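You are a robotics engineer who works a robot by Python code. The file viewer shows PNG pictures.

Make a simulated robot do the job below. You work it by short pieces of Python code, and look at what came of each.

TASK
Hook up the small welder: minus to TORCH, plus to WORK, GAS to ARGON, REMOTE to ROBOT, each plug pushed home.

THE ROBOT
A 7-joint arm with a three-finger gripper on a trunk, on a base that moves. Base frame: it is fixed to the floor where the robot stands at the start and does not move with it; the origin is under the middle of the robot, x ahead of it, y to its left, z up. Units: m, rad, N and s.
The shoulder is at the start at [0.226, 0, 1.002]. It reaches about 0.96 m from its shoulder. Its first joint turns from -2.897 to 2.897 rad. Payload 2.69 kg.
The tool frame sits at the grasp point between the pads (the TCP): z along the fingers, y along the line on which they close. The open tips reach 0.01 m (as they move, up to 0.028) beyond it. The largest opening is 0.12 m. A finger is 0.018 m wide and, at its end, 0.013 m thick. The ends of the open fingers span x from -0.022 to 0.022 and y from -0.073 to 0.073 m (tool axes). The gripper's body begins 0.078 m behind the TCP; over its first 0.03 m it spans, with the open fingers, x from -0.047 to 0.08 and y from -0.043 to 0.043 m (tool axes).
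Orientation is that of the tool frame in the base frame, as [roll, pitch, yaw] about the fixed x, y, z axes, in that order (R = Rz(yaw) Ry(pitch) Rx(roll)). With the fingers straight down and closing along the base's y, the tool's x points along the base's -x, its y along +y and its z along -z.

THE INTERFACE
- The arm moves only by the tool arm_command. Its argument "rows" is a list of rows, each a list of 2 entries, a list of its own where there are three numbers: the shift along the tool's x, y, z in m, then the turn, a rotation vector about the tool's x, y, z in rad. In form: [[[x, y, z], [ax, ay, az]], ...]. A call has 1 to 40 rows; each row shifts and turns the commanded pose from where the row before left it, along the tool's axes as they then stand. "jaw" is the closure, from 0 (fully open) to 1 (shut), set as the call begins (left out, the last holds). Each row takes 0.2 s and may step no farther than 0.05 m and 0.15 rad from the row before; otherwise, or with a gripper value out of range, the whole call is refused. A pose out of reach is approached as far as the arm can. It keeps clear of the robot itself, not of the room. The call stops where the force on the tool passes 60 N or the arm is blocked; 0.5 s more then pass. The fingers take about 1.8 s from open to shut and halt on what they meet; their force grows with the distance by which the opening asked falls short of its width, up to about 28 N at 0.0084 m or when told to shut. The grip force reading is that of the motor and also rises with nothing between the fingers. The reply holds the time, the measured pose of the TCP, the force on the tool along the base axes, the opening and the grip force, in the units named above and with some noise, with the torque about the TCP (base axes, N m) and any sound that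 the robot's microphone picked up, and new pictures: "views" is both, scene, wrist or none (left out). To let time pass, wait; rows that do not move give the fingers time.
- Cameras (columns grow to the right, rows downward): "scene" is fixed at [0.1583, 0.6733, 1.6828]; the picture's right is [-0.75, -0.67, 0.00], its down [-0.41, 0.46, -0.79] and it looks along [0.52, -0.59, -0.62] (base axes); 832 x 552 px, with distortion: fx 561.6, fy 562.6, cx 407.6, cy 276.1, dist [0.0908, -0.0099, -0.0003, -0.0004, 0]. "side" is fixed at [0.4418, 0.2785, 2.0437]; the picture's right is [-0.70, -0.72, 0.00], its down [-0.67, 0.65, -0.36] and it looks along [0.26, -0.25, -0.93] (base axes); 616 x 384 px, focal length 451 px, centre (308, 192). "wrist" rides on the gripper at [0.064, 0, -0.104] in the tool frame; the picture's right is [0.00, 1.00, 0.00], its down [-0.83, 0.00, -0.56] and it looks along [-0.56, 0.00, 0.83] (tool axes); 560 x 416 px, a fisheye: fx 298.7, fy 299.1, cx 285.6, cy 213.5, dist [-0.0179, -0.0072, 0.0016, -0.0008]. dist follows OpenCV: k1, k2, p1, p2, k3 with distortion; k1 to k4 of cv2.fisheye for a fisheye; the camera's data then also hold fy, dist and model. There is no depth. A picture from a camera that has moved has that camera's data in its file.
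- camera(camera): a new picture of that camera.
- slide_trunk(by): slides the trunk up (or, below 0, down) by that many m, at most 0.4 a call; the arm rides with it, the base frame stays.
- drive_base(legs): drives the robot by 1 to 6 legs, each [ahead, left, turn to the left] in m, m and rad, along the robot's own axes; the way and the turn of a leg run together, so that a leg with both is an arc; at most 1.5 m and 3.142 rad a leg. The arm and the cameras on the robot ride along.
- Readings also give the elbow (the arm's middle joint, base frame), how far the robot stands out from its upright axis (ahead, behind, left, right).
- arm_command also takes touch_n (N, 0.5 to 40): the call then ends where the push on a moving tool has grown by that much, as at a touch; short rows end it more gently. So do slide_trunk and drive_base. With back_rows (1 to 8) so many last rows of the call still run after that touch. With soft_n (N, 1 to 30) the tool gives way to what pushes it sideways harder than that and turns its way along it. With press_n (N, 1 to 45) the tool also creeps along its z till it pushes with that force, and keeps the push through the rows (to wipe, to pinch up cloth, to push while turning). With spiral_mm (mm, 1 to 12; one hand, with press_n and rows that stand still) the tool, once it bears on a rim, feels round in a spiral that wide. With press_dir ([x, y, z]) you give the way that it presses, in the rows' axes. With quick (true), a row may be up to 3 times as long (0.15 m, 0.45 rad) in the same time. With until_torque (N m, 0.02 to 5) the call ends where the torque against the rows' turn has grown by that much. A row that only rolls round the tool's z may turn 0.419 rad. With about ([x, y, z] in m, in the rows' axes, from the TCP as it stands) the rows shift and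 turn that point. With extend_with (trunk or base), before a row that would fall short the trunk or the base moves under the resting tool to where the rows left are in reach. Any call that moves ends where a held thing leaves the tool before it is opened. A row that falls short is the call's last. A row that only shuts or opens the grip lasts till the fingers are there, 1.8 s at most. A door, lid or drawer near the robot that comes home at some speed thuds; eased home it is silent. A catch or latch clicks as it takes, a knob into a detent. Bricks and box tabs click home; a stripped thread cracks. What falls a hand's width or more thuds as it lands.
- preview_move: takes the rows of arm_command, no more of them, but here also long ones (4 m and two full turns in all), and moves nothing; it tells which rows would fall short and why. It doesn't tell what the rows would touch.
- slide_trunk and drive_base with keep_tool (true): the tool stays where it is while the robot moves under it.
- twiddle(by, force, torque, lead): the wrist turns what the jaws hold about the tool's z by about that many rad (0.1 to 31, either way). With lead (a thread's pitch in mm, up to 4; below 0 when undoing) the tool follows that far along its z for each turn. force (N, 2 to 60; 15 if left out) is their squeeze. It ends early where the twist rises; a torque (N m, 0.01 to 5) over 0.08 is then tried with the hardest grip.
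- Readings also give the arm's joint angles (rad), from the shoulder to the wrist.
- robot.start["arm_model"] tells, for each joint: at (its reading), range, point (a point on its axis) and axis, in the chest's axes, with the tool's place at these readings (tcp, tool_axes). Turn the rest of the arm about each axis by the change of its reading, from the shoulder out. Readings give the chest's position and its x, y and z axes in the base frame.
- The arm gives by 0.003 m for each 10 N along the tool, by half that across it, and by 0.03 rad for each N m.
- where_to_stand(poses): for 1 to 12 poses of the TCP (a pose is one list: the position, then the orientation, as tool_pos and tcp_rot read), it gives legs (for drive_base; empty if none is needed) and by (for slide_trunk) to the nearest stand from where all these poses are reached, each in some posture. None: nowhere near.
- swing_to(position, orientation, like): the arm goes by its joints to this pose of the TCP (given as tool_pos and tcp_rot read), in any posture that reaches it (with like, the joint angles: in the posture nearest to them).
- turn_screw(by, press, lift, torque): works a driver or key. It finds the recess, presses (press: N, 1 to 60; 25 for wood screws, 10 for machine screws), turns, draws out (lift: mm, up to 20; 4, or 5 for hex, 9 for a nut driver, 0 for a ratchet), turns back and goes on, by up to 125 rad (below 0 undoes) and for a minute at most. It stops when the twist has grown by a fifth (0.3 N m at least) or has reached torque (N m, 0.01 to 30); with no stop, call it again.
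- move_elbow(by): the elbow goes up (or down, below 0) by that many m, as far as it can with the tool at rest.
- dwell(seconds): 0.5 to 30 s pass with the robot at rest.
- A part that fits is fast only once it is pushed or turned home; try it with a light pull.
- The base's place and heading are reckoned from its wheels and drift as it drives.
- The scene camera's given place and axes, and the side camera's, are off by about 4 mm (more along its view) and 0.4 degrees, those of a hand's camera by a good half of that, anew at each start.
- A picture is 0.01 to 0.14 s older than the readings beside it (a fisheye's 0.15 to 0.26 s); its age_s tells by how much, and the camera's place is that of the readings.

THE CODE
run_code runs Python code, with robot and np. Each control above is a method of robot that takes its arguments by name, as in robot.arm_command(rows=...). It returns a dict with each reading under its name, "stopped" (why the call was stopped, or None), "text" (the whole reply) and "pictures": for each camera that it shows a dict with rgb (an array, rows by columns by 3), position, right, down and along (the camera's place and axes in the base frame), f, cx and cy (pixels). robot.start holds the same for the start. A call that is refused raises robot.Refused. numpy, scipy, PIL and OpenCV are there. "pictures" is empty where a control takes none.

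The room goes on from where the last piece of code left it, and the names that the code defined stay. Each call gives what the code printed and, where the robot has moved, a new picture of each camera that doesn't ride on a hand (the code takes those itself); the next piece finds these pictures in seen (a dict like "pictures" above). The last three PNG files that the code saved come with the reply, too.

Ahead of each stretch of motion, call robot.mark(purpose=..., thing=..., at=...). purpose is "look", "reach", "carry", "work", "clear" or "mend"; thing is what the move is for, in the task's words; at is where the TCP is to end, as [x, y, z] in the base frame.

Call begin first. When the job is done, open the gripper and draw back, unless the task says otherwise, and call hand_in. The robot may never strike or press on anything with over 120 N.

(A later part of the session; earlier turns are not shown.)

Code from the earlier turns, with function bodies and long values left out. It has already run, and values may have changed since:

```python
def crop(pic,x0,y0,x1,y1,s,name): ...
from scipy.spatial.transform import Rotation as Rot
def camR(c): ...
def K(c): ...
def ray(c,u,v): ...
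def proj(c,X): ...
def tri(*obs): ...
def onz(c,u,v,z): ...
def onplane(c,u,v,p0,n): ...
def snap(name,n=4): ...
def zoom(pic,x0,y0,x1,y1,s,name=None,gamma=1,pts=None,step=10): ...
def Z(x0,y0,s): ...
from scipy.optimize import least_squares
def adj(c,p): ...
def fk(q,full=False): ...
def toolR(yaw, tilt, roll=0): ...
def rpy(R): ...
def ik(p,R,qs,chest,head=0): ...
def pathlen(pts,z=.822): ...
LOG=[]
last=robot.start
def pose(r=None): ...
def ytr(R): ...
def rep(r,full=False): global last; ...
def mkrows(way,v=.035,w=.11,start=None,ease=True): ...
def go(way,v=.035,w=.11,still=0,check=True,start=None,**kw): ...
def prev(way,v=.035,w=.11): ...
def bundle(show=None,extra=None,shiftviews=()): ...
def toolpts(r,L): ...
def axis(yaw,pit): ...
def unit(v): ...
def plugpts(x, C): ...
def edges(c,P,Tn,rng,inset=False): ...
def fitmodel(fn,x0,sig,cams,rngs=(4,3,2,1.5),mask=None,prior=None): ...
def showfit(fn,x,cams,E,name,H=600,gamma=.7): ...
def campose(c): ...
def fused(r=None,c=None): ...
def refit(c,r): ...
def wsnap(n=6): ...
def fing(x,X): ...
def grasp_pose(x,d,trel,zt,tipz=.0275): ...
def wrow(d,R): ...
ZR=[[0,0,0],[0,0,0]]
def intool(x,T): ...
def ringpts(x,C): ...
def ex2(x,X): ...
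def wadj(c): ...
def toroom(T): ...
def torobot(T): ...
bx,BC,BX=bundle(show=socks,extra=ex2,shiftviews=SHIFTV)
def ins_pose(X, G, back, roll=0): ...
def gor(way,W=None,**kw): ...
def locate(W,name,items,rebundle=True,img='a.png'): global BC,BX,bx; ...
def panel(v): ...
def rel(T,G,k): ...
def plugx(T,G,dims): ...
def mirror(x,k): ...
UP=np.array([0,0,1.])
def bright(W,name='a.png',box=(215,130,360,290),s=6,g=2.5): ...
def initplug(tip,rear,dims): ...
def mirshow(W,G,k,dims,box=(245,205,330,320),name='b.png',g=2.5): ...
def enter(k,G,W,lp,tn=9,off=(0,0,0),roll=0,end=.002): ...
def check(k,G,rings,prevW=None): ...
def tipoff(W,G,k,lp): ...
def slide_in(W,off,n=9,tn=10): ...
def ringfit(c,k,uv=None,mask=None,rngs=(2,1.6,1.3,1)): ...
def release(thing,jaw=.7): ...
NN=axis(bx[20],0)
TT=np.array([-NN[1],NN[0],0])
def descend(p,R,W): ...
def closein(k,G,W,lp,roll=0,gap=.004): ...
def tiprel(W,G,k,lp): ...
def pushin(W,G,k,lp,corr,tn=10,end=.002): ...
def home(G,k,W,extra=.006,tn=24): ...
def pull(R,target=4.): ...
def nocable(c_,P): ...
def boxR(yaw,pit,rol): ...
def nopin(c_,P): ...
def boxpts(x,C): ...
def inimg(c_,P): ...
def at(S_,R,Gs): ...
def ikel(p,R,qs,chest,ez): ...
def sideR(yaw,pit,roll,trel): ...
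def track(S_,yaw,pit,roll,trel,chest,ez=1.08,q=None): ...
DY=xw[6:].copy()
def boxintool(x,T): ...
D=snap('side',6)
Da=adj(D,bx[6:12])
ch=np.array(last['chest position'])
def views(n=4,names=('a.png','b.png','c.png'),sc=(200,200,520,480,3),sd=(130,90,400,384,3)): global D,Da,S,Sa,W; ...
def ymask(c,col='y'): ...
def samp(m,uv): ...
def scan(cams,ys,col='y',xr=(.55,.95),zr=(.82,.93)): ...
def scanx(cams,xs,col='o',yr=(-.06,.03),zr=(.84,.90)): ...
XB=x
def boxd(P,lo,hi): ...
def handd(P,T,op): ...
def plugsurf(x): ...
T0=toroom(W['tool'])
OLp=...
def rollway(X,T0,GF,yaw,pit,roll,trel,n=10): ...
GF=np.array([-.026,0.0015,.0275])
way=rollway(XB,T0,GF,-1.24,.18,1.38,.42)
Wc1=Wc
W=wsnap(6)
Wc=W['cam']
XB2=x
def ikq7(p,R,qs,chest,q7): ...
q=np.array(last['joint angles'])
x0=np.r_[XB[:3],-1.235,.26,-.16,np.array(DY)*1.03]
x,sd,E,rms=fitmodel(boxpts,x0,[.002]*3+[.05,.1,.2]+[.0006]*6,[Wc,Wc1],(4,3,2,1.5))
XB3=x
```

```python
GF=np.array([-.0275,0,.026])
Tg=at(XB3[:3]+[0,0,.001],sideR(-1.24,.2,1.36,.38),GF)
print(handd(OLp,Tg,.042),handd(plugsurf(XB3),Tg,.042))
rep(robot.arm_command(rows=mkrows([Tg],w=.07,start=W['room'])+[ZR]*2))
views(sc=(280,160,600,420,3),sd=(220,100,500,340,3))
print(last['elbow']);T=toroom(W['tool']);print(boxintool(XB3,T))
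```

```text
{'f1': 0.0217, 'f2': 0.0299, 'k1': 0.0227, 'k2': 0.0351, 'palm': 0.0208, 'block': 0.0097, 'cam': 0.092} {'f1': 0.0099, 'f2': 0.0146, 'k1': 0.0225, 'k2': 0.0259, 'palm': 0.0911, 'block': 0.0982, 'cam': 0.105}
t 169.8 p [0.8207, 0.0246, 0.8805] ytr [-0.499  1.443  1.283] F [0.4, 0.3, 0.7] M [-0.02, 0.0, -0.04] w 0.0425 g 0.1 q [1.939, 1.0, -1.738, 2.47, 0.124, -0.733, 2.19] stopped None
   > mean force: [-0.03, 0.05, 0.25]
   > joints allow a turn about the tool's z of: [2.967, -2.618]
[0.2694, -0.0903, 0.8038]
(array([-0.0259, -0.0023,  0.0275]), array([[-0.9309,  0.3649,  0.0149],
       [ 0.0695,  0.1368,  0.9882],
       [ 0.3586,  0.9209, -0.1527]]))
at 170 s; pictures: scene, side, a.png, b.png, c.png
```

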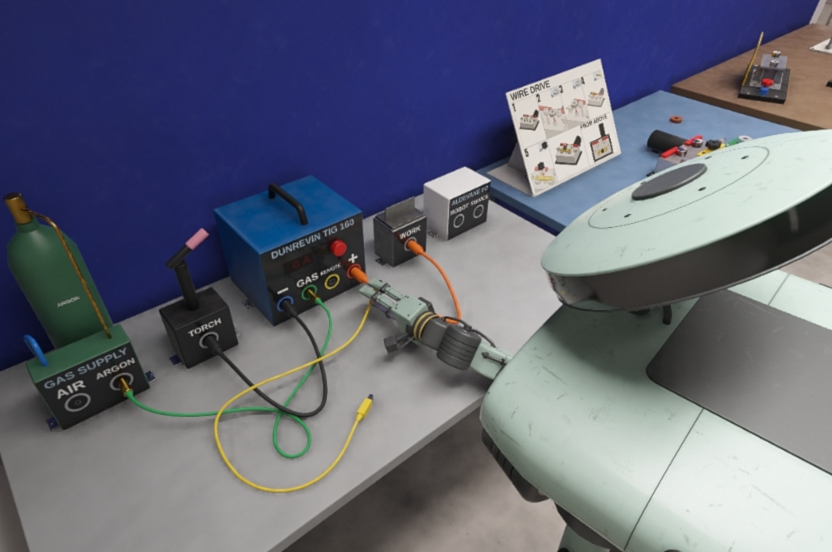

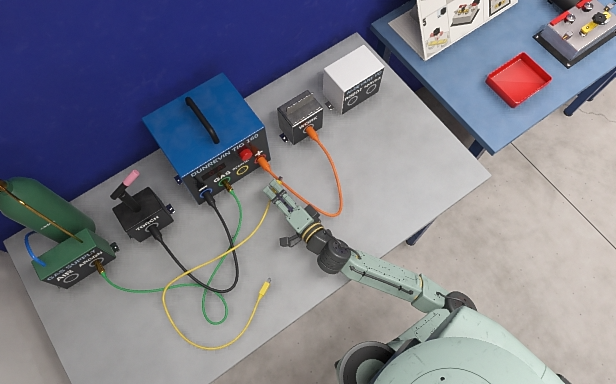

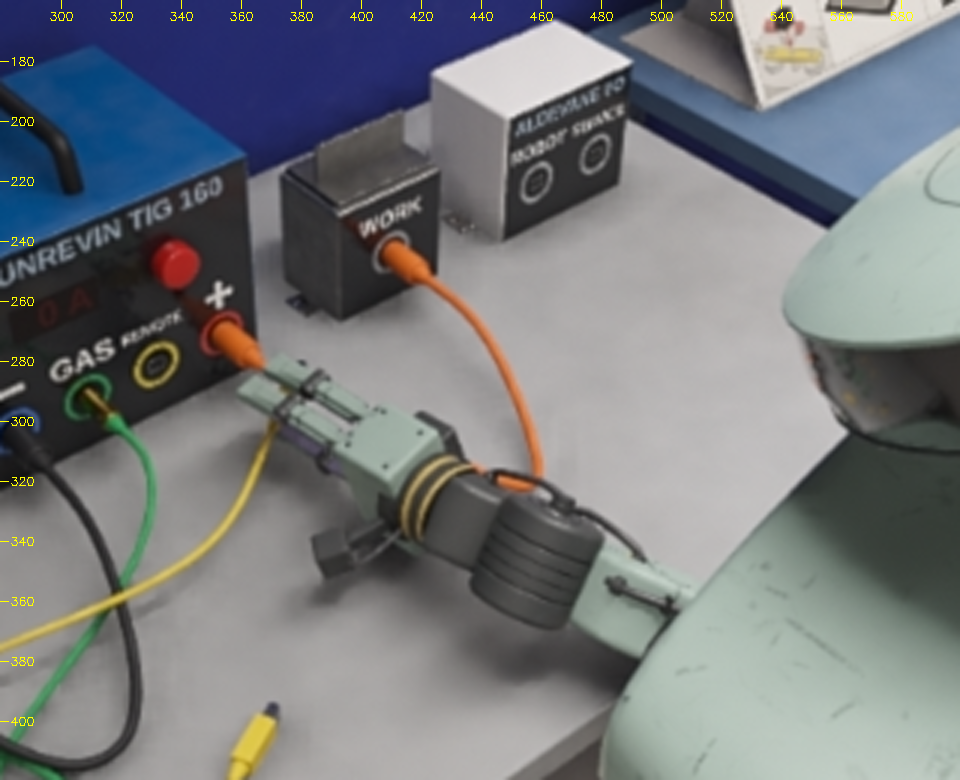

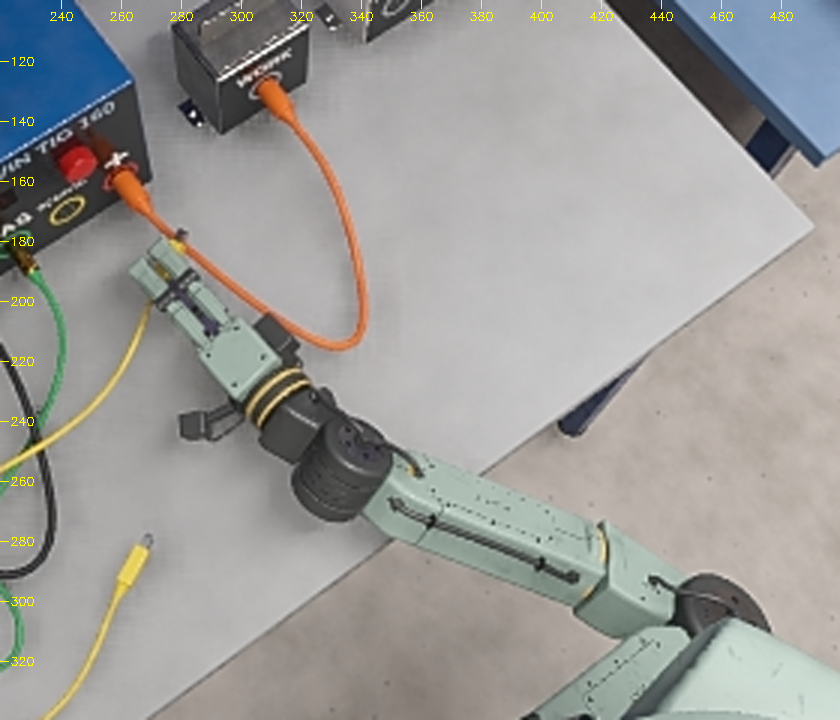

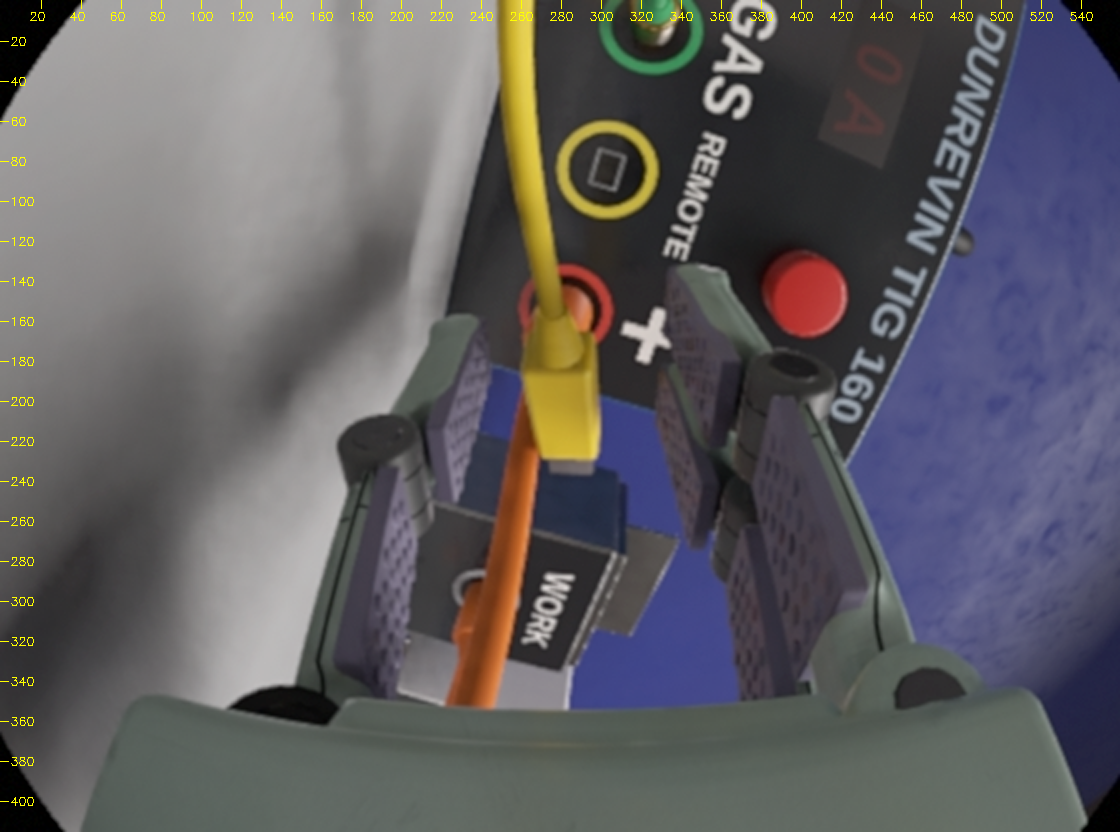

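```python
Wc3=wadj(W)
rep(robot.arm_command(rows=[ZR]*2,jaw=1))
W=wsnap(6);W=wsnap(6);Wc=wadj(W);T=toroom(W['tool'])
zoom(W,200,110,380,290,5,'a.png',gamma=.8)
```

```text
t 171.2 p [0.8208, 0.0246, 0.8805] ytr [-0.499  1.443  1.283] F [-0.6, -0.9, -0.5] M [-0.01, 0.02, 0.0] w 0.0159 g 27.3 q [1.939, 1.0, -1.738, 2.47, 0.124, -0.735, 2.19] stopped None
   > mean force: [-0.26, -0.02, -0.09]
   > joints allow a turn about the tool's z of: [2.967, -2.618]
at 171 s; pictures: scene, side, a.png
```

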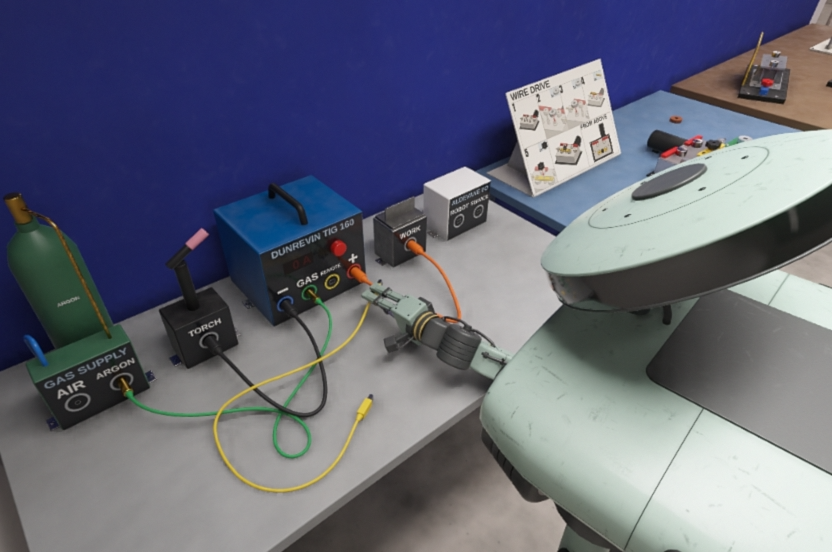

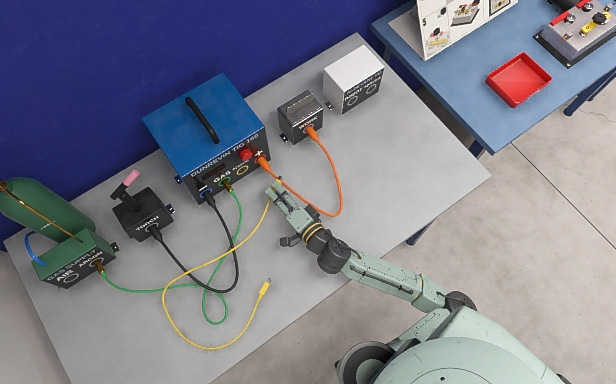

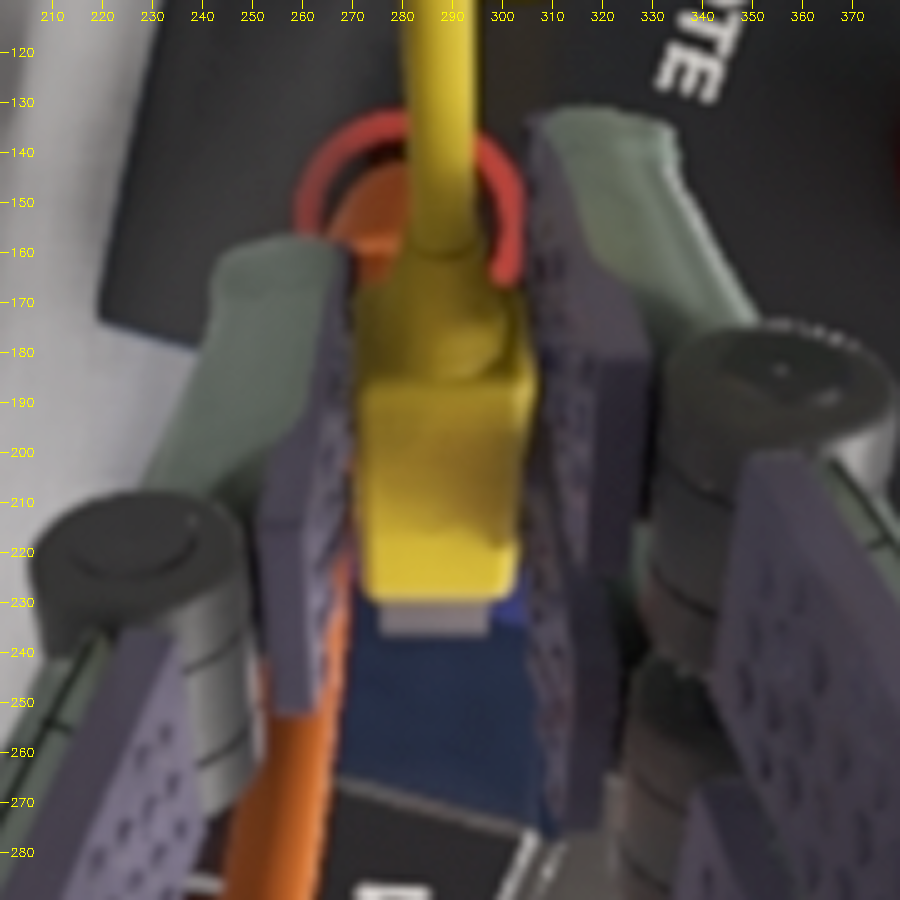

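```python
DY2=np.array([.0146,.0136,.035,.0122,.0078,.0124])
Rp=T[1]@np.diag([-1.,1,-1])@Rot.from_euler('y',.37).as_matrix()
e=Rot.from_matrix(Rp).as_euler('ZYX');x0=np.r_[T[0]+T[1]@[-.026,0,.027],e[0],-e[1],e[2],DY2]
print(boxintool(x0,T))
x,sd,E,rms=fitmodel(boxpts,x0,[.001]*3+[.05,.05,.05]+[.0002]*6,[Wc],(4,3,2,1.5));print(x,sd,rms)
showfit(boxpts,x,[Wc],E,'a.png');GB1=boxintool(x,T);print(GB1)
def minnorm(q,poses,chest):
    out=[];q=np.array(q)
    for p,R in poses:
        for it in range(6):
            a,b=fk(q);J=np.zeros((6,7))
            for i in range(7):
                d=np.zeros(7);d[i]=1e-5;a2,b2=fk(q+d);J[:,i]=np.r_[a2-a,Rot.from_matrix(b2@b.T).as_rotvec()]/1e-5
            q=q+np.linalg.pinv(J)@np.r_[p-chest-a,Rot.from_matrix(R@b.T).as_rotvec()]
        out.append((q.copy(),fk(q,True)[2]+chest))
    return out
def rowposes(rows,st):
    p,R=st;o=[]
    for d,w in rows: p=p+R@d;R=R@Rot.from_rotvec(w).as_matrix();o.append((p,R))
    return o
o=minnorm([1.192,1.794,-1.424,1.677,1.695,-1.724,1.827],[torobot(t) for t in way],ch)
for q,pts in o[-3::2]: print(np.round(q,2),pts[3])
G1=(GB1[0],GB1[1][:,0]);tr=np.arctan2(G1[1][2],-G1[1][0]);lp=.0124
w2=[at([0.848,0.004,0.897],sideR(-1.22,.17,1.2,tr),G1[0]),at([0.86,0.03,0.91],sideR(-.85,.08,.6,tr),G1[0]),at([0.88,0.055,0.885],sideR(-.3,0,.08,tr),G1[0]),ins_pose(BX['remote'],G1,lp+.042),ins_pose(BX['remote'],G1,lp+.016)]
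rows=mkrows([torobot(t) for t in w2],v=.012,w=.11,start=W['tool'])
for q,pts in minnorm(last['joint angles'],rowposes(rows,W['tool']),ch)[::2]: print(np.round(q,2),pts[3],pts[5])
print([l['elbow'] for l in LOG][::4])
```

```text
(array([-0.026,  0.   ,  0.027]), array([[-0.9323, -0.    , -0.3616],
       [-0.    ,  1.    ,  0.    ],
       [ 0.3616,  0.    , -0.9323]]))
[ 0.8471 -0.0003  0.8831 -1.2532  0.1949  1.2714  0.0153  0.0136  0.035   0.0121  0.0078  0.0124] [0.0008 0.0007 0.0001 0.0101 0.0035 0.0136 0.0002 0.0002 0.0002 0.0002 0.0002 0.0002] 0.6787160811541346
(array([-0.0257, -0.0004,  0.0265]), array([[-0.9329,  0.0269, -0.3591],
       [-0.0068,  0.9957,  0.0922],
       [ 0.36  ,  0.0885, -0.9287]]))
[ 1.79  1.27 -1.59  2.48  0.44 -0.97  2.22] [ 0.3033 -0.1403  0.8953]
[ 1.94  0.98 -1.77  2.47  0.04 -0.75  2.25] [ 0.2715 -0.0843  0.7946]
[ 1.9   1.06 -1.69  2.48  0.2  -0.8   2.2 ] [ 0.2776 -0.1044  0.8234] [0.59   0.0465 0.9257]
[ 1.79  1.31 -1.54  2.48  0.53 -0.93  2.18] [ 0.3041 -0.1442  0.9084] [0.6022 0.0457 0.9852]
[ 1.73  1.53 -1.45  2.41  0.87 -0.92  2.06] [ 0.322  -0.158   0.9914] [0.6217 0.0403 1.0322]
[ 1.67  1.71 -1.41  2.32  1.19 -0.93  1.88] [ 0.3441 -0.1546  1.0573] [0.6491 0.0393 1.0725]
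[ 1.6   1.81 -1.4   2.22  1.42 -0.99  1.66] [ 0.3692 -0.146   1.0944] [0.6786 0.0413 1.0994]
[ 1.54  1.86 -1.41  2.15  1.54 -1.05  1.43] [ 0.3917 -0.1388  1.1111] [0.7022 0.0467 1.1115]
[ 1.46  1.9  -1.44  2.08  1.62 -1.13  1.23] [ 0.4179 -0.1302  1.123 ] [0.7279 0.0561 1.1181]
[ 1.37  1.93 -1.48  2.    1.67 -1.21  1.04] [ 0.4463 -0.1193  1.1316] [0.7557 0.0677 1.1196]
[ 1.31  1.92 -1.53  1.95  1.64 -1.22  0.87] [ 0.4655 -0.1149  1.126 ] [0.7755 0.0703 1.1051]
[ 1.26  1.91 -1.55  1.87  1.64 -1.23  0.81] [ 0.4822 -0.1095  1.1222] [0.7974 0.0671 1.1046]
[[0.2699, -0.3525, 1.0653], [0.3818, -0.2974, 1.1334], [0.5961, -0.0423, 1.0991], [0.5976, -0.0405, 1.094], [0.5604, -0.0842, 0.9478], [0.679, 0.089, 1.0956], [0.3237, -0.149, 1.0826], [0.4971, -0.1259, 0.9984], [0.5176, -0.1148, 0.9944], [0.3051, -0.1466, 1.0779], [0.5093, -0.1141, 1.0589], [0.5926, -0.0419, 1.1081], [0.5564, -0.0853, 1.0696], [0.5734, -0.0718, 1.0659], [0.6976, 0.2232, 1.0792], [0.6981, 0.2545, 1.0703], [0.5558, -0.0822, 1.08], [0.5062, -0.1085, 1.0862]]
at 171 s; pictures: a.png
```

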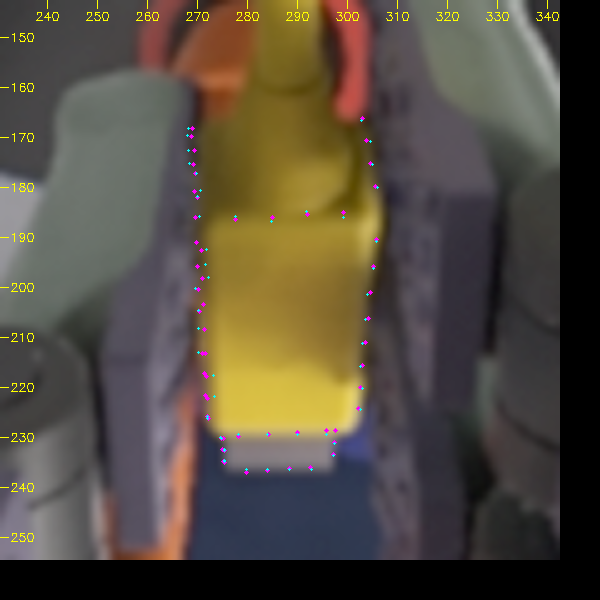

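```python
G1=(np.array([-.0257,0,.0265]),np.array([-.933,0,.36]));G1=(G1[0],G1[1]/np.linalg.norm(G1[1]))
w2=[at([0.848,0.004,0.897],sideR(-1.22,.17,1.2,tr),G1[0]),at([0.86,0.03,0.91],sideR(-.85,.08,.6,tr),G1[0]),at([0.88,0.055,0.885],sideR(-.3,0,.08,tr),G1[0]),ins_pose(BX['remote'],G1,lp+.042),ins_pose(BX['remote'],G1,lp+.016)]
robot.mark(purpose='carry',thing='REMOTE plug of the yellow lead',at=torobot(ins_pose(BX['remote'],G1,lp+.004))[0].tolist())
gor(w2,W,v=.012,w=.11,still=2)
views()
```

```text
t 175.7 p [0.8871, 0.054, 0.8838] ytr [-0.162  0.371  0.002] F [0.2, 0.1, 0.4] M [-0.03, 0.02, -0.03] w 0.0159 g 27.6 q [1.241, 1.841, -1.51, 1.855, 1.58, -1.29, 0.82] stopped None
   > mean force: [0.51, -0.12, 0.08]
   > joints allow a turn about the tool's z of: [2.094, -3.665]
at 176 s; pictures: scene, side, a.png, b.png, c.png
```

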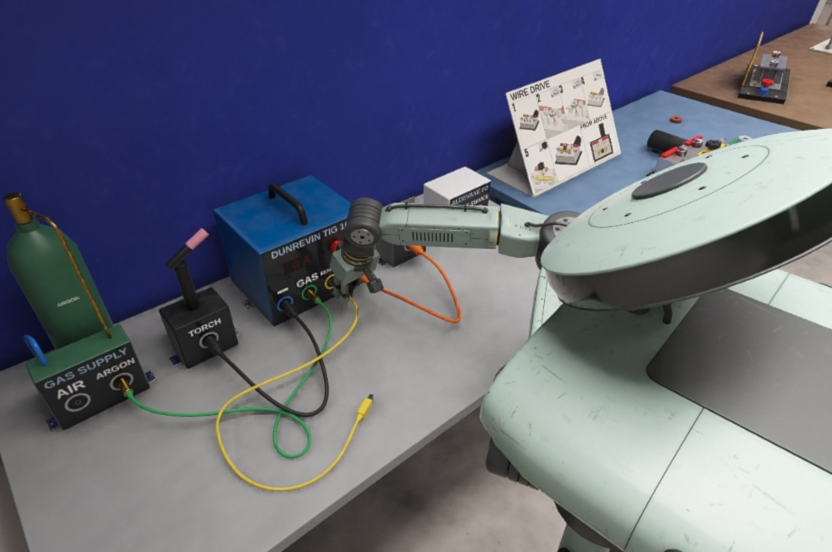

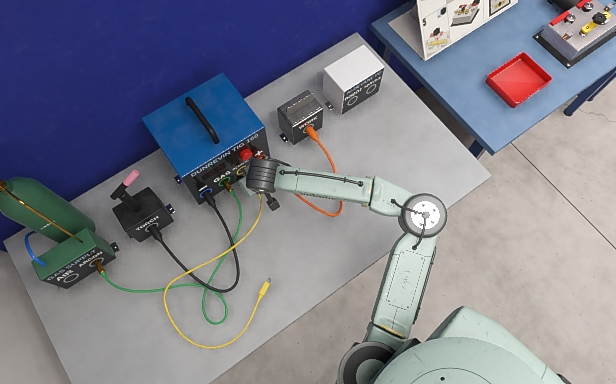

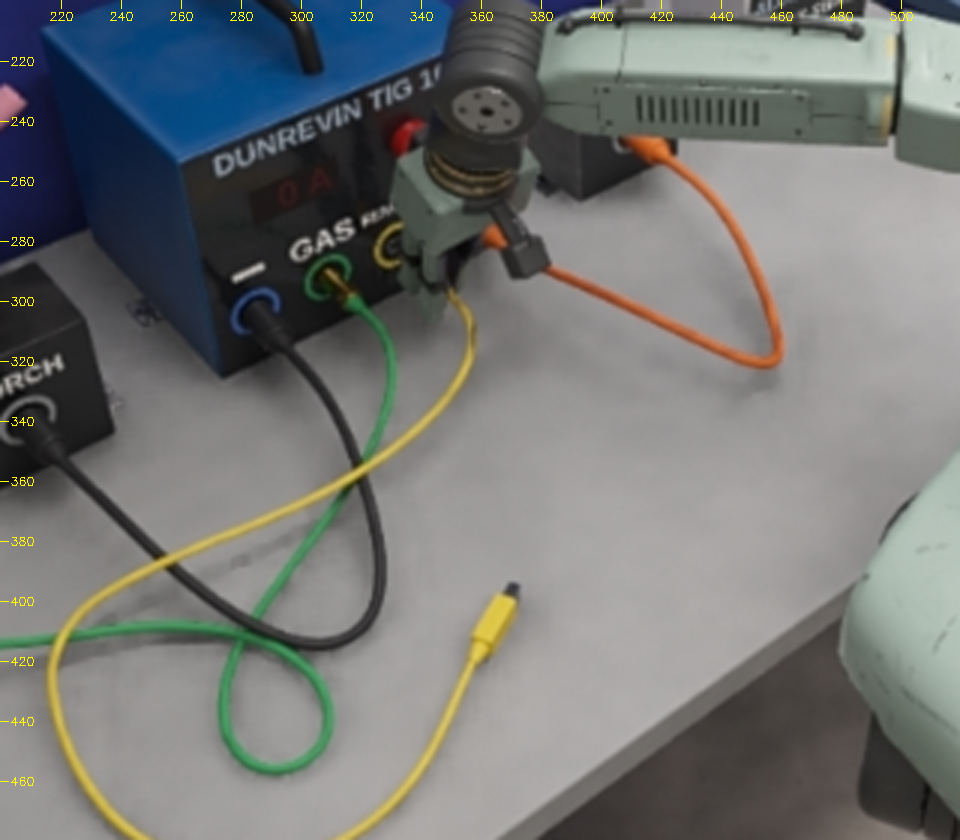

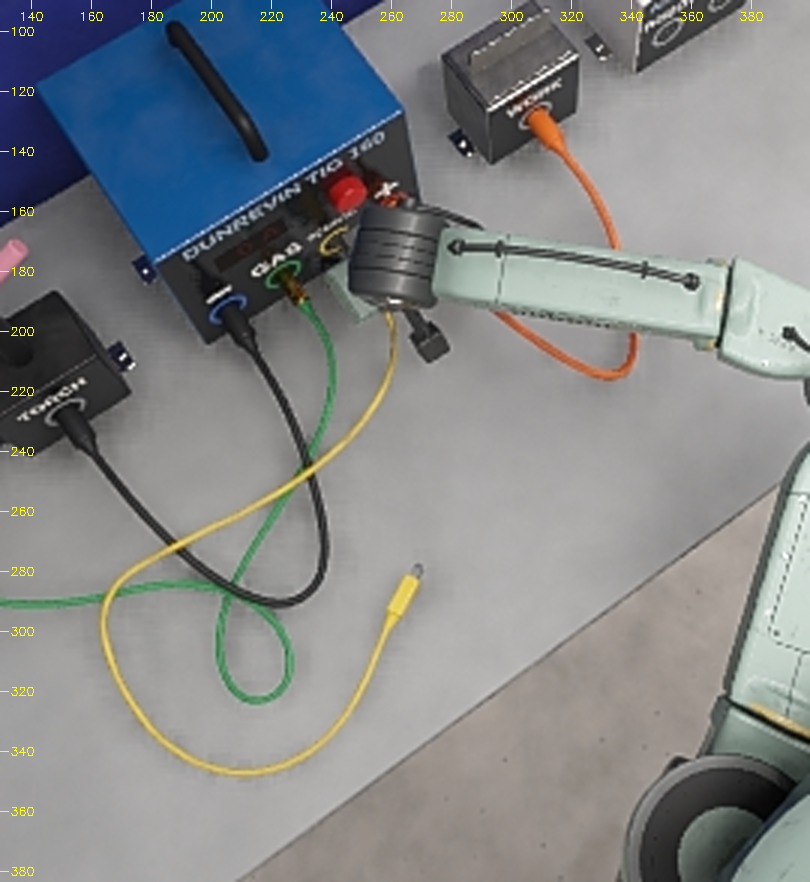

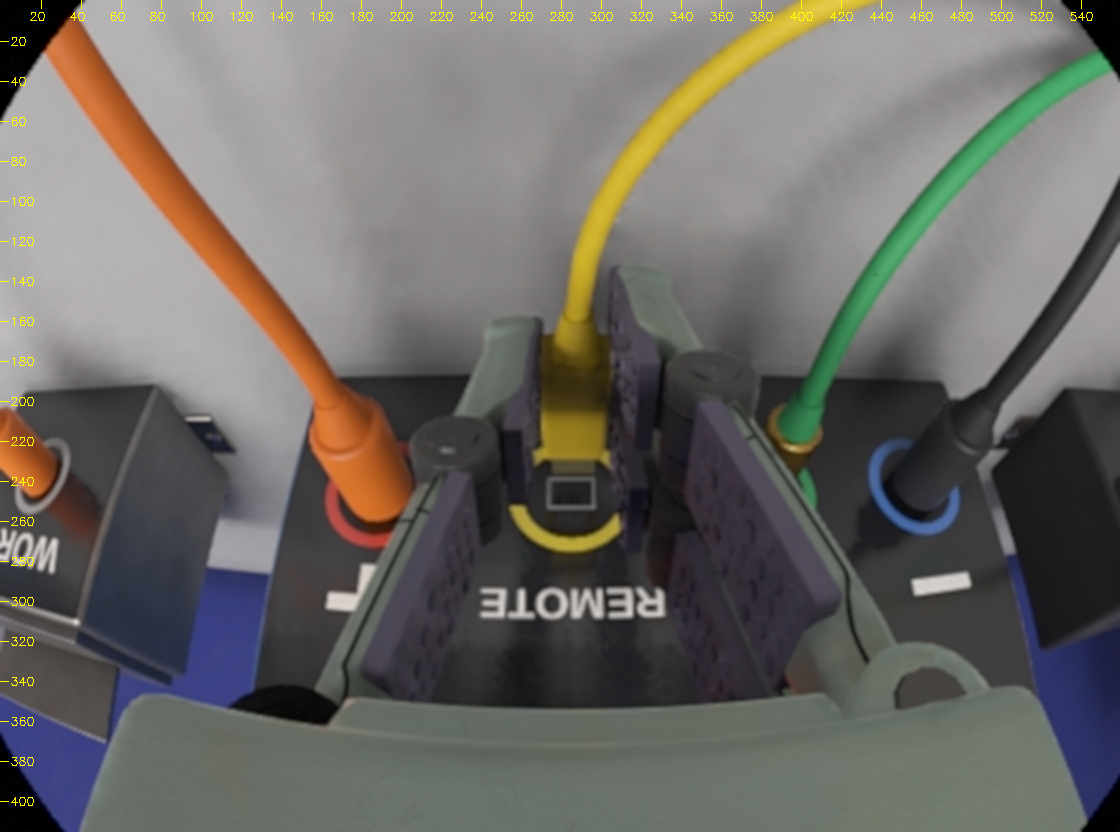

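```python
W=check('remote',G1,['minus','work','remote']);Wc=W['cam']
def rectpts(x,C):
    P=[];Tn=[];c=x[:3];w,h=x[3:5]
    for s in np.linspace(-.6,.6,6):
        for a in(-1,1):
            P+=[c+TT*s*w/2+UP*a*h/2,c+TT*a*w/2+UP*s*h/2];Tn+=[TT,UP]
    return np.array(P),np.array(Tn),np.ones(len(P),bool)
def tongue(T,G,d=DY2):
    a=G[1];y=np.array([0,1.,0]);u=np.cross(a,y);u*=-np.sign(u[2])
    P=[G[0]+a*d[5]+y*s*d[3]/2+u*d[4]/2 for s in(-1,1)]+[G[0]+y*s*d[0]/2+u*d[1]/2 for s in(-1,1)]+[G[0]-a*d[2]+y*s*d[0]/2+u*k*d[1]/2 for s in(-1,1) for k in(-1,1)]
    return T[0]+np.array(P)@T[1].T
def sockshow(W,k,G,name='a.png'):
    cs=np.array([BX[k]+TT*a*.0071+UP*b*.0051 for a in(-1,1) for b in(-1,1)])
    zoom(W,245,160,325,280,8,name,gamma=.6,pts=proj(W['cam'],np.r_[cs,tongue(W['room'],G)]))
sockshow(W,'remote',G1)
zoom(W,262,218,310,262,18,'b.png',gamma=.6,step=5)
```

```text
minus [-0.0002 -0.0002  0.0005] r 0.01712 0.13 [457.4331 241.8151]
work [0.0001 0.0007 0.0007] r 0.01712 0.13 [ 20.2068 237.0164]
remote [-0.0006 -0.      0.001 ] r 0.01694 0.28 [285.0644 246.4089]
pnp [ 0.0002 -0.0005  0.      0.0002 -0.0008  0.0008] [-0.0154  0.0952 -0.0242  0.0464  0.023  -0.1208]
tool by rings [0.8886 0.0569 0.8833] [-0.1575  0.3711  0.0034] by readings [0.8889 0.0568 0.8838] [-0.1565  0.3714  0.0032]
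REL (array([-0.0285,  0.0007, -0.0015]), array([ 1.    , -0.0018,  0.0029])) F [0.1821 0.1298 0.4   ]
at 176 s; pictures: a.png, b.png
```

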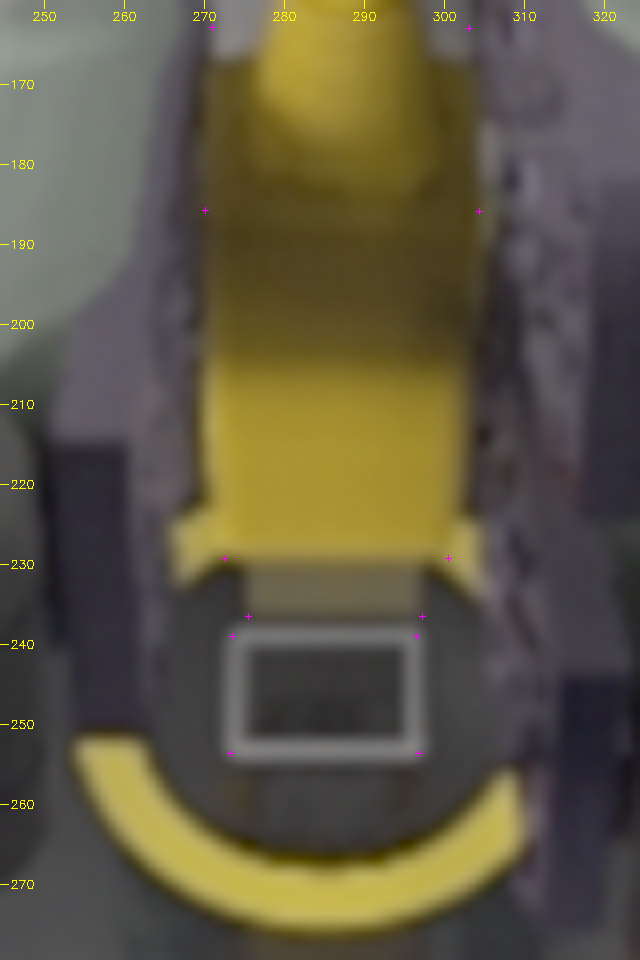

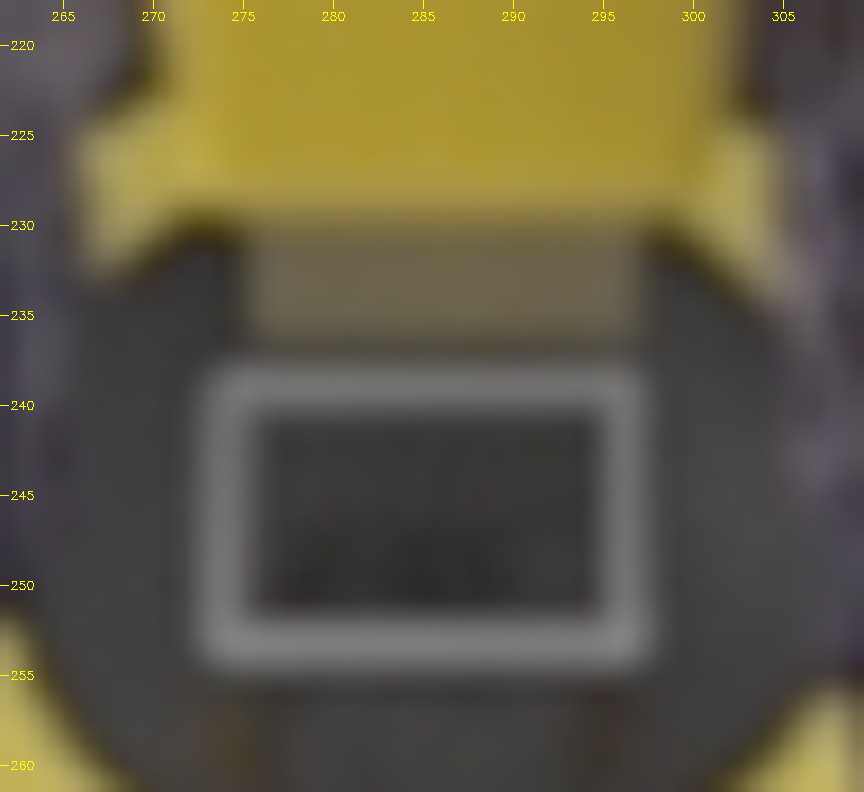

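```python
G1=(np.array([-.026,0,.0269]),G1[1])
closein('remote',G1,W,lp)
Wp=W;W=check('remote',G1,['minus','work','remote'],Wp)
sockshow(W,'remote',G1);zoom(W,262,218,310,262,18,'b.png',gamma=.6,step=5)
```

```text
t 176.9 p [0.8996, 0.051, 0.8849] ytr [-0.162  0.371  0.002] F [1.6, 0.2, 0.2] M [0.01, 0.01, -0.02] w 0.0159 g 28.4 q [1.218, 1.85, -1.524, 1.812, 1.592, -1.281, 0.799] stopped None
   > mean force: [0.17, 0.09, -0.29]
   > joints allow a turn about the tool's z of: [2.269, -3.665]
minus [-0.0003 -0.0001  0.0004] r 0.01705 0.12 [465.7861 231.6404]
work [0.0001 0.0019 0.0004] r 0.01712 0.17 [ 13.7609 228.4182]
remote [-0.0003 -0.0016  0.0014] r 0.01671 0.39 [283.3082 236.4246]
pnp [ 0.0034 -0.0005  0.0009  0.0002 -0.0109  0.0008] [-0.236   0.6962 -0.2835  0.4595  0.2864 -0.922 ]
tool by rings [0.9013 0.0564 0.8836] [-0.1662  0.3704 -0.0027] by readings [0.9006 0.0544 0.8846] [-0.1567  0.3706  0.0028]
REL (array([-0.0154,  0.0017, -0.0015]), array([ 0.9999, -0.0104,  0.0022])) F [1.5496 0.4458 0.2   ]
at 177 s; pictures: scene, side, a.png, b.png
```

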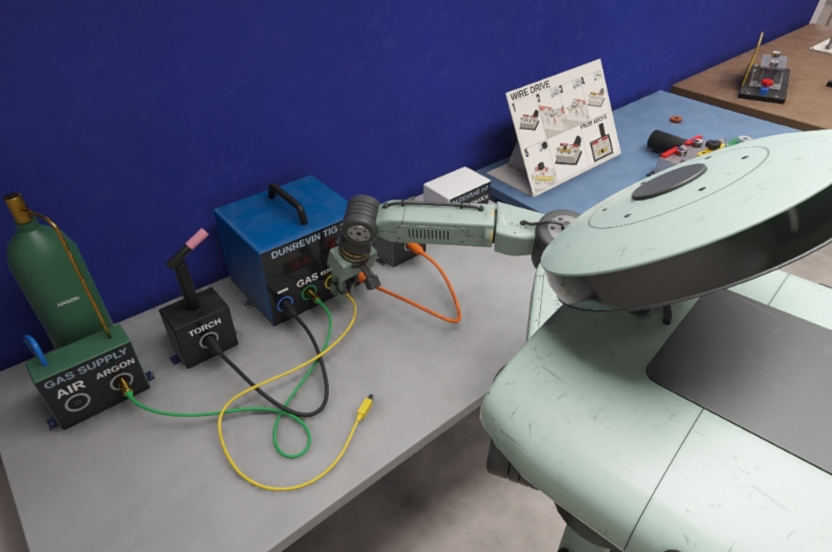

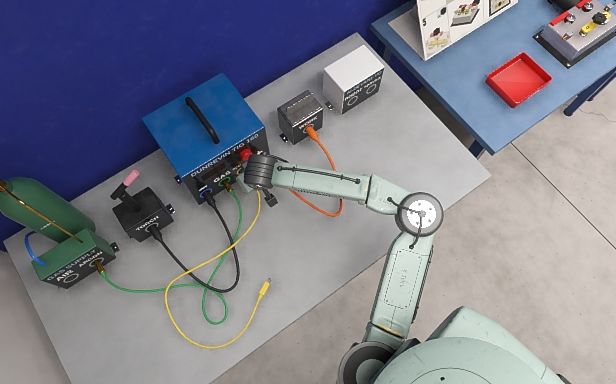

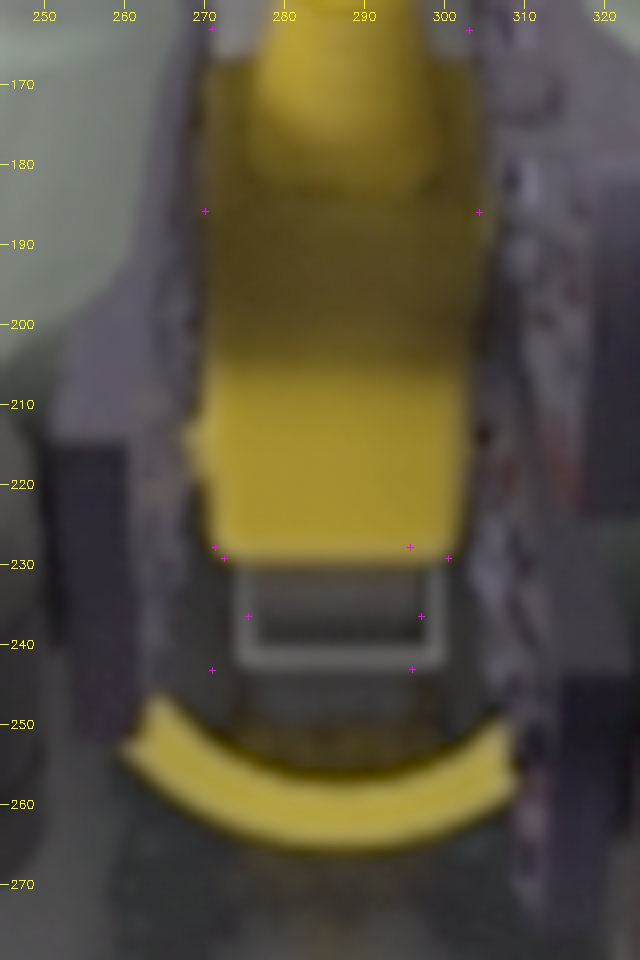

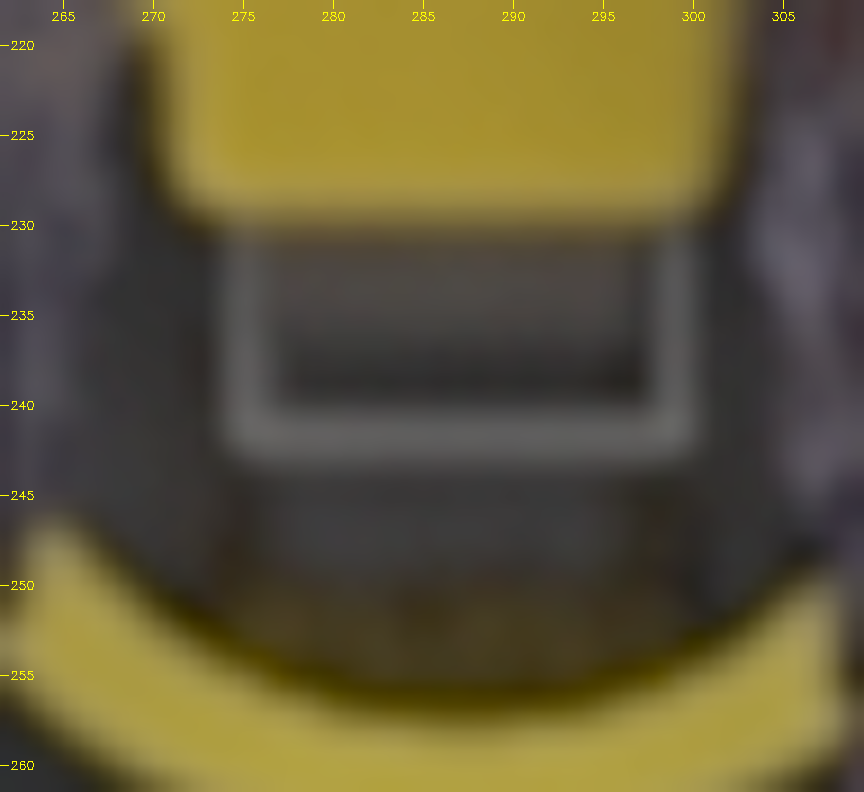

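```python
W=check('remote',G1,['minus','work'],Wp)
print(proj(W['cam'],BX['remote']+UP*.0051))
print(panel(onplane(W['cam'],287.1,241.6,BX['remote'],NN)-BX['remote']))
print(panel(onplane(Wp['cam'],285.1,238.9,BX['remote'],NN)-BX['remote']),panel(onplane(Wp['cam'],285.1,253.3,BX['remote'],NN)-BX['remote']))
print(panel(tri((Wp['cam'],285.1,246.2),(Wc3,302.9,84.0),(Wc1,483.5,158))[0]-BX['remote']))
```

```text
minus [-0.0003 -0.0001  0.0004] r 0.01705 0.13 [465.8006 231.6683]
work [0.     0.0019 0.0004] r 0.01713 0.18 [ 13.7578 228.4047]
pnp [-0.0004 -0.0002 -0.0005  0.0001 -0.0005  0.0001] [-0.0005 -0.0003 -0.01   -0.0024]
tool by rings [0.9    0.054  0.8846] [-0.1572  0.3705  0.0026] by readings [0.9006 0.0544 0.8846] [-0.1567  0.3706  0.0028]
REL (array([-0.0163, -0.0004, -0.0005]), array([ 1.    , -0.0015,  0.0023])) F [1.5496 0.4458 0.2   ]
[287.0828 242.4461]
[0.     0.     0.0045]
[ 0.      0.     -0.0052] [-0.     -0.      0.0048]
[-0.0014  0.0006  0.0007]
at 177 s; pictures: none, as the robot has not moved
```

```python
robot.mark(purpose='work',thing='REMOTE plug of the yellow lead',at=torobot(ins_pose(BX['remote'],G1,0))[0].tolist())
pushin(W,G1,'remote',lp,TT*.0003+UP*.0002,tn=9)
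Wp=W;W=check('remote',G1,['minus'],Wp)
sockshow(W,'remote',G1)
```

```text
t 179.0 p [0.9078, 0.0512, 0.8858] ytr [-0.157  0.368  0.002] F [0.9, 0.6, 2.6] M [0.03, -0.09, 0.01] w 0.0162 g 27.9 q [1.194, 1.841, -1.525, 1.772, 1.593, -1.292, 0.777] stopped stopped in row 8: the force on the tool changed by as much as was asked; the commanded pose now lies on the row's line, as far along as the tool got
   > joints allow a turn about the tool's z of: [2.269, -3.665]
   > stopped in row 8: the force on the tool changed by as much as was asked; the commanded pose now lies on the row's line, as far along as the tool got
minus [-0.0006  0.0003  0.0007] r 0.01703 0.11 [470.7971 223.4371]
pnp [-0.0005 -0.0002  0.0004  0.0001 -0.0003 -0.0001] [-0.0066 -0.0022]
tool by rings [0.91   0.0534 0.8851] [-0.1532  0.3667  0.0039] by readings [0.9099 0.0539 0.8855] [-0.153   0.3668  0.0041]
REL (array([-0.0064,  0.0007, -0.0001]), array([ 1.    ,  0.0026, -0.0016])) F [0.796  0.7324 2.6   ]
at 179 s; pictures: scene, side, a.png
```

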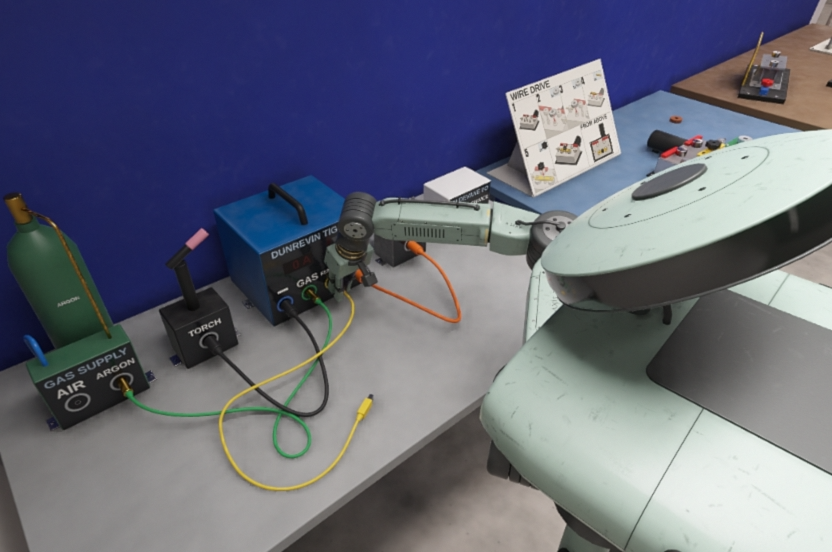

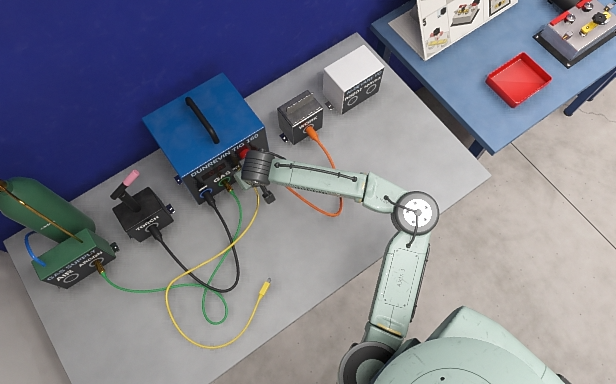

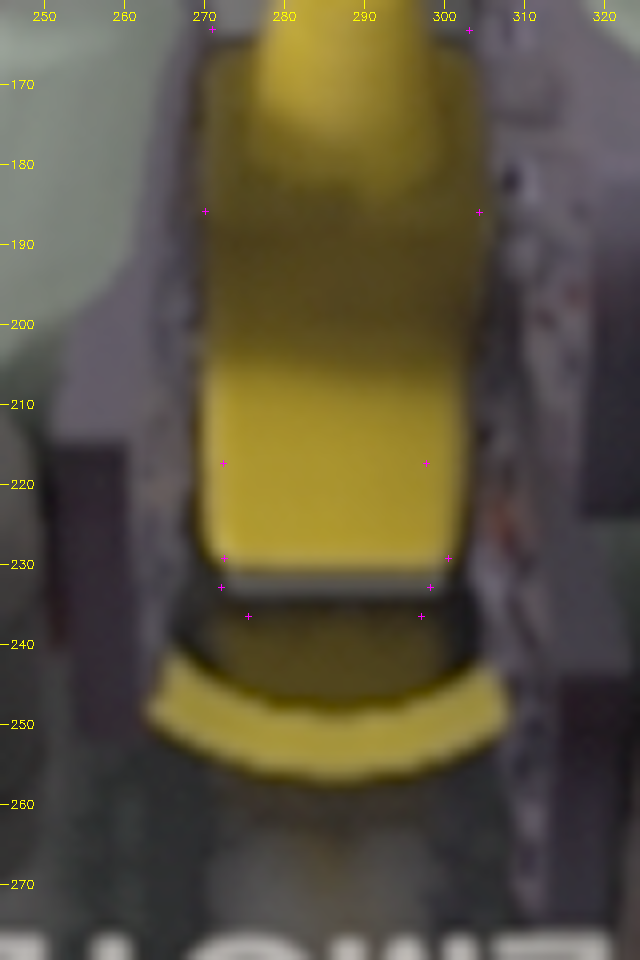

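```python
R=W['room'][1];d=.0064+.005;n=10
rep(robot.arm_command(rows=[wrow(NN*d/n+(UP*.0007-TT*.0003)*(i==0),R) for i in range(n)]+[ZR],touch_n=24))
Wp=W;W=check('remote',G1,['minus'],Wp)
sockshow(W,'remote',G1)
```

```text
t 181.4 p [0.9131, 0.049, 0.8861] ytr [-0.156  0.351  0.002] F [-21.1, 5.1, 2.5] M [0.08, 0.28, 0.03] w 0.0159 g 28.3 q [1.173, 1.834, -1.525, 1.735, 1.604, -1.309, 0.754] stopped None
   > joints allow a turn about the tool's z of: [2.269, -3.665]
   > heard: snap
minus [-0.0002 -0.      0.0001] r 0.01708 0.12 [473.6375 219.7023]
pnp [-0.      0.0001  0.     -0.     -0.      0.    ] [-0.0007  0.0005]
tool by rings [0.9141 0.0523 0.8862] [-0.1508  0.3499  0.0035] by readings [0.9141 0.0523 0.8862] [-0.1508  0.3499  0.0035]
REL (array([-0.0024,  0.0003,  0.0004]), array([ 0.9998,  0.005 , -0.0183])) F [-21.6358   1.7645   2.5   ]
at 181 s; pictures: scene, side, a.png
```

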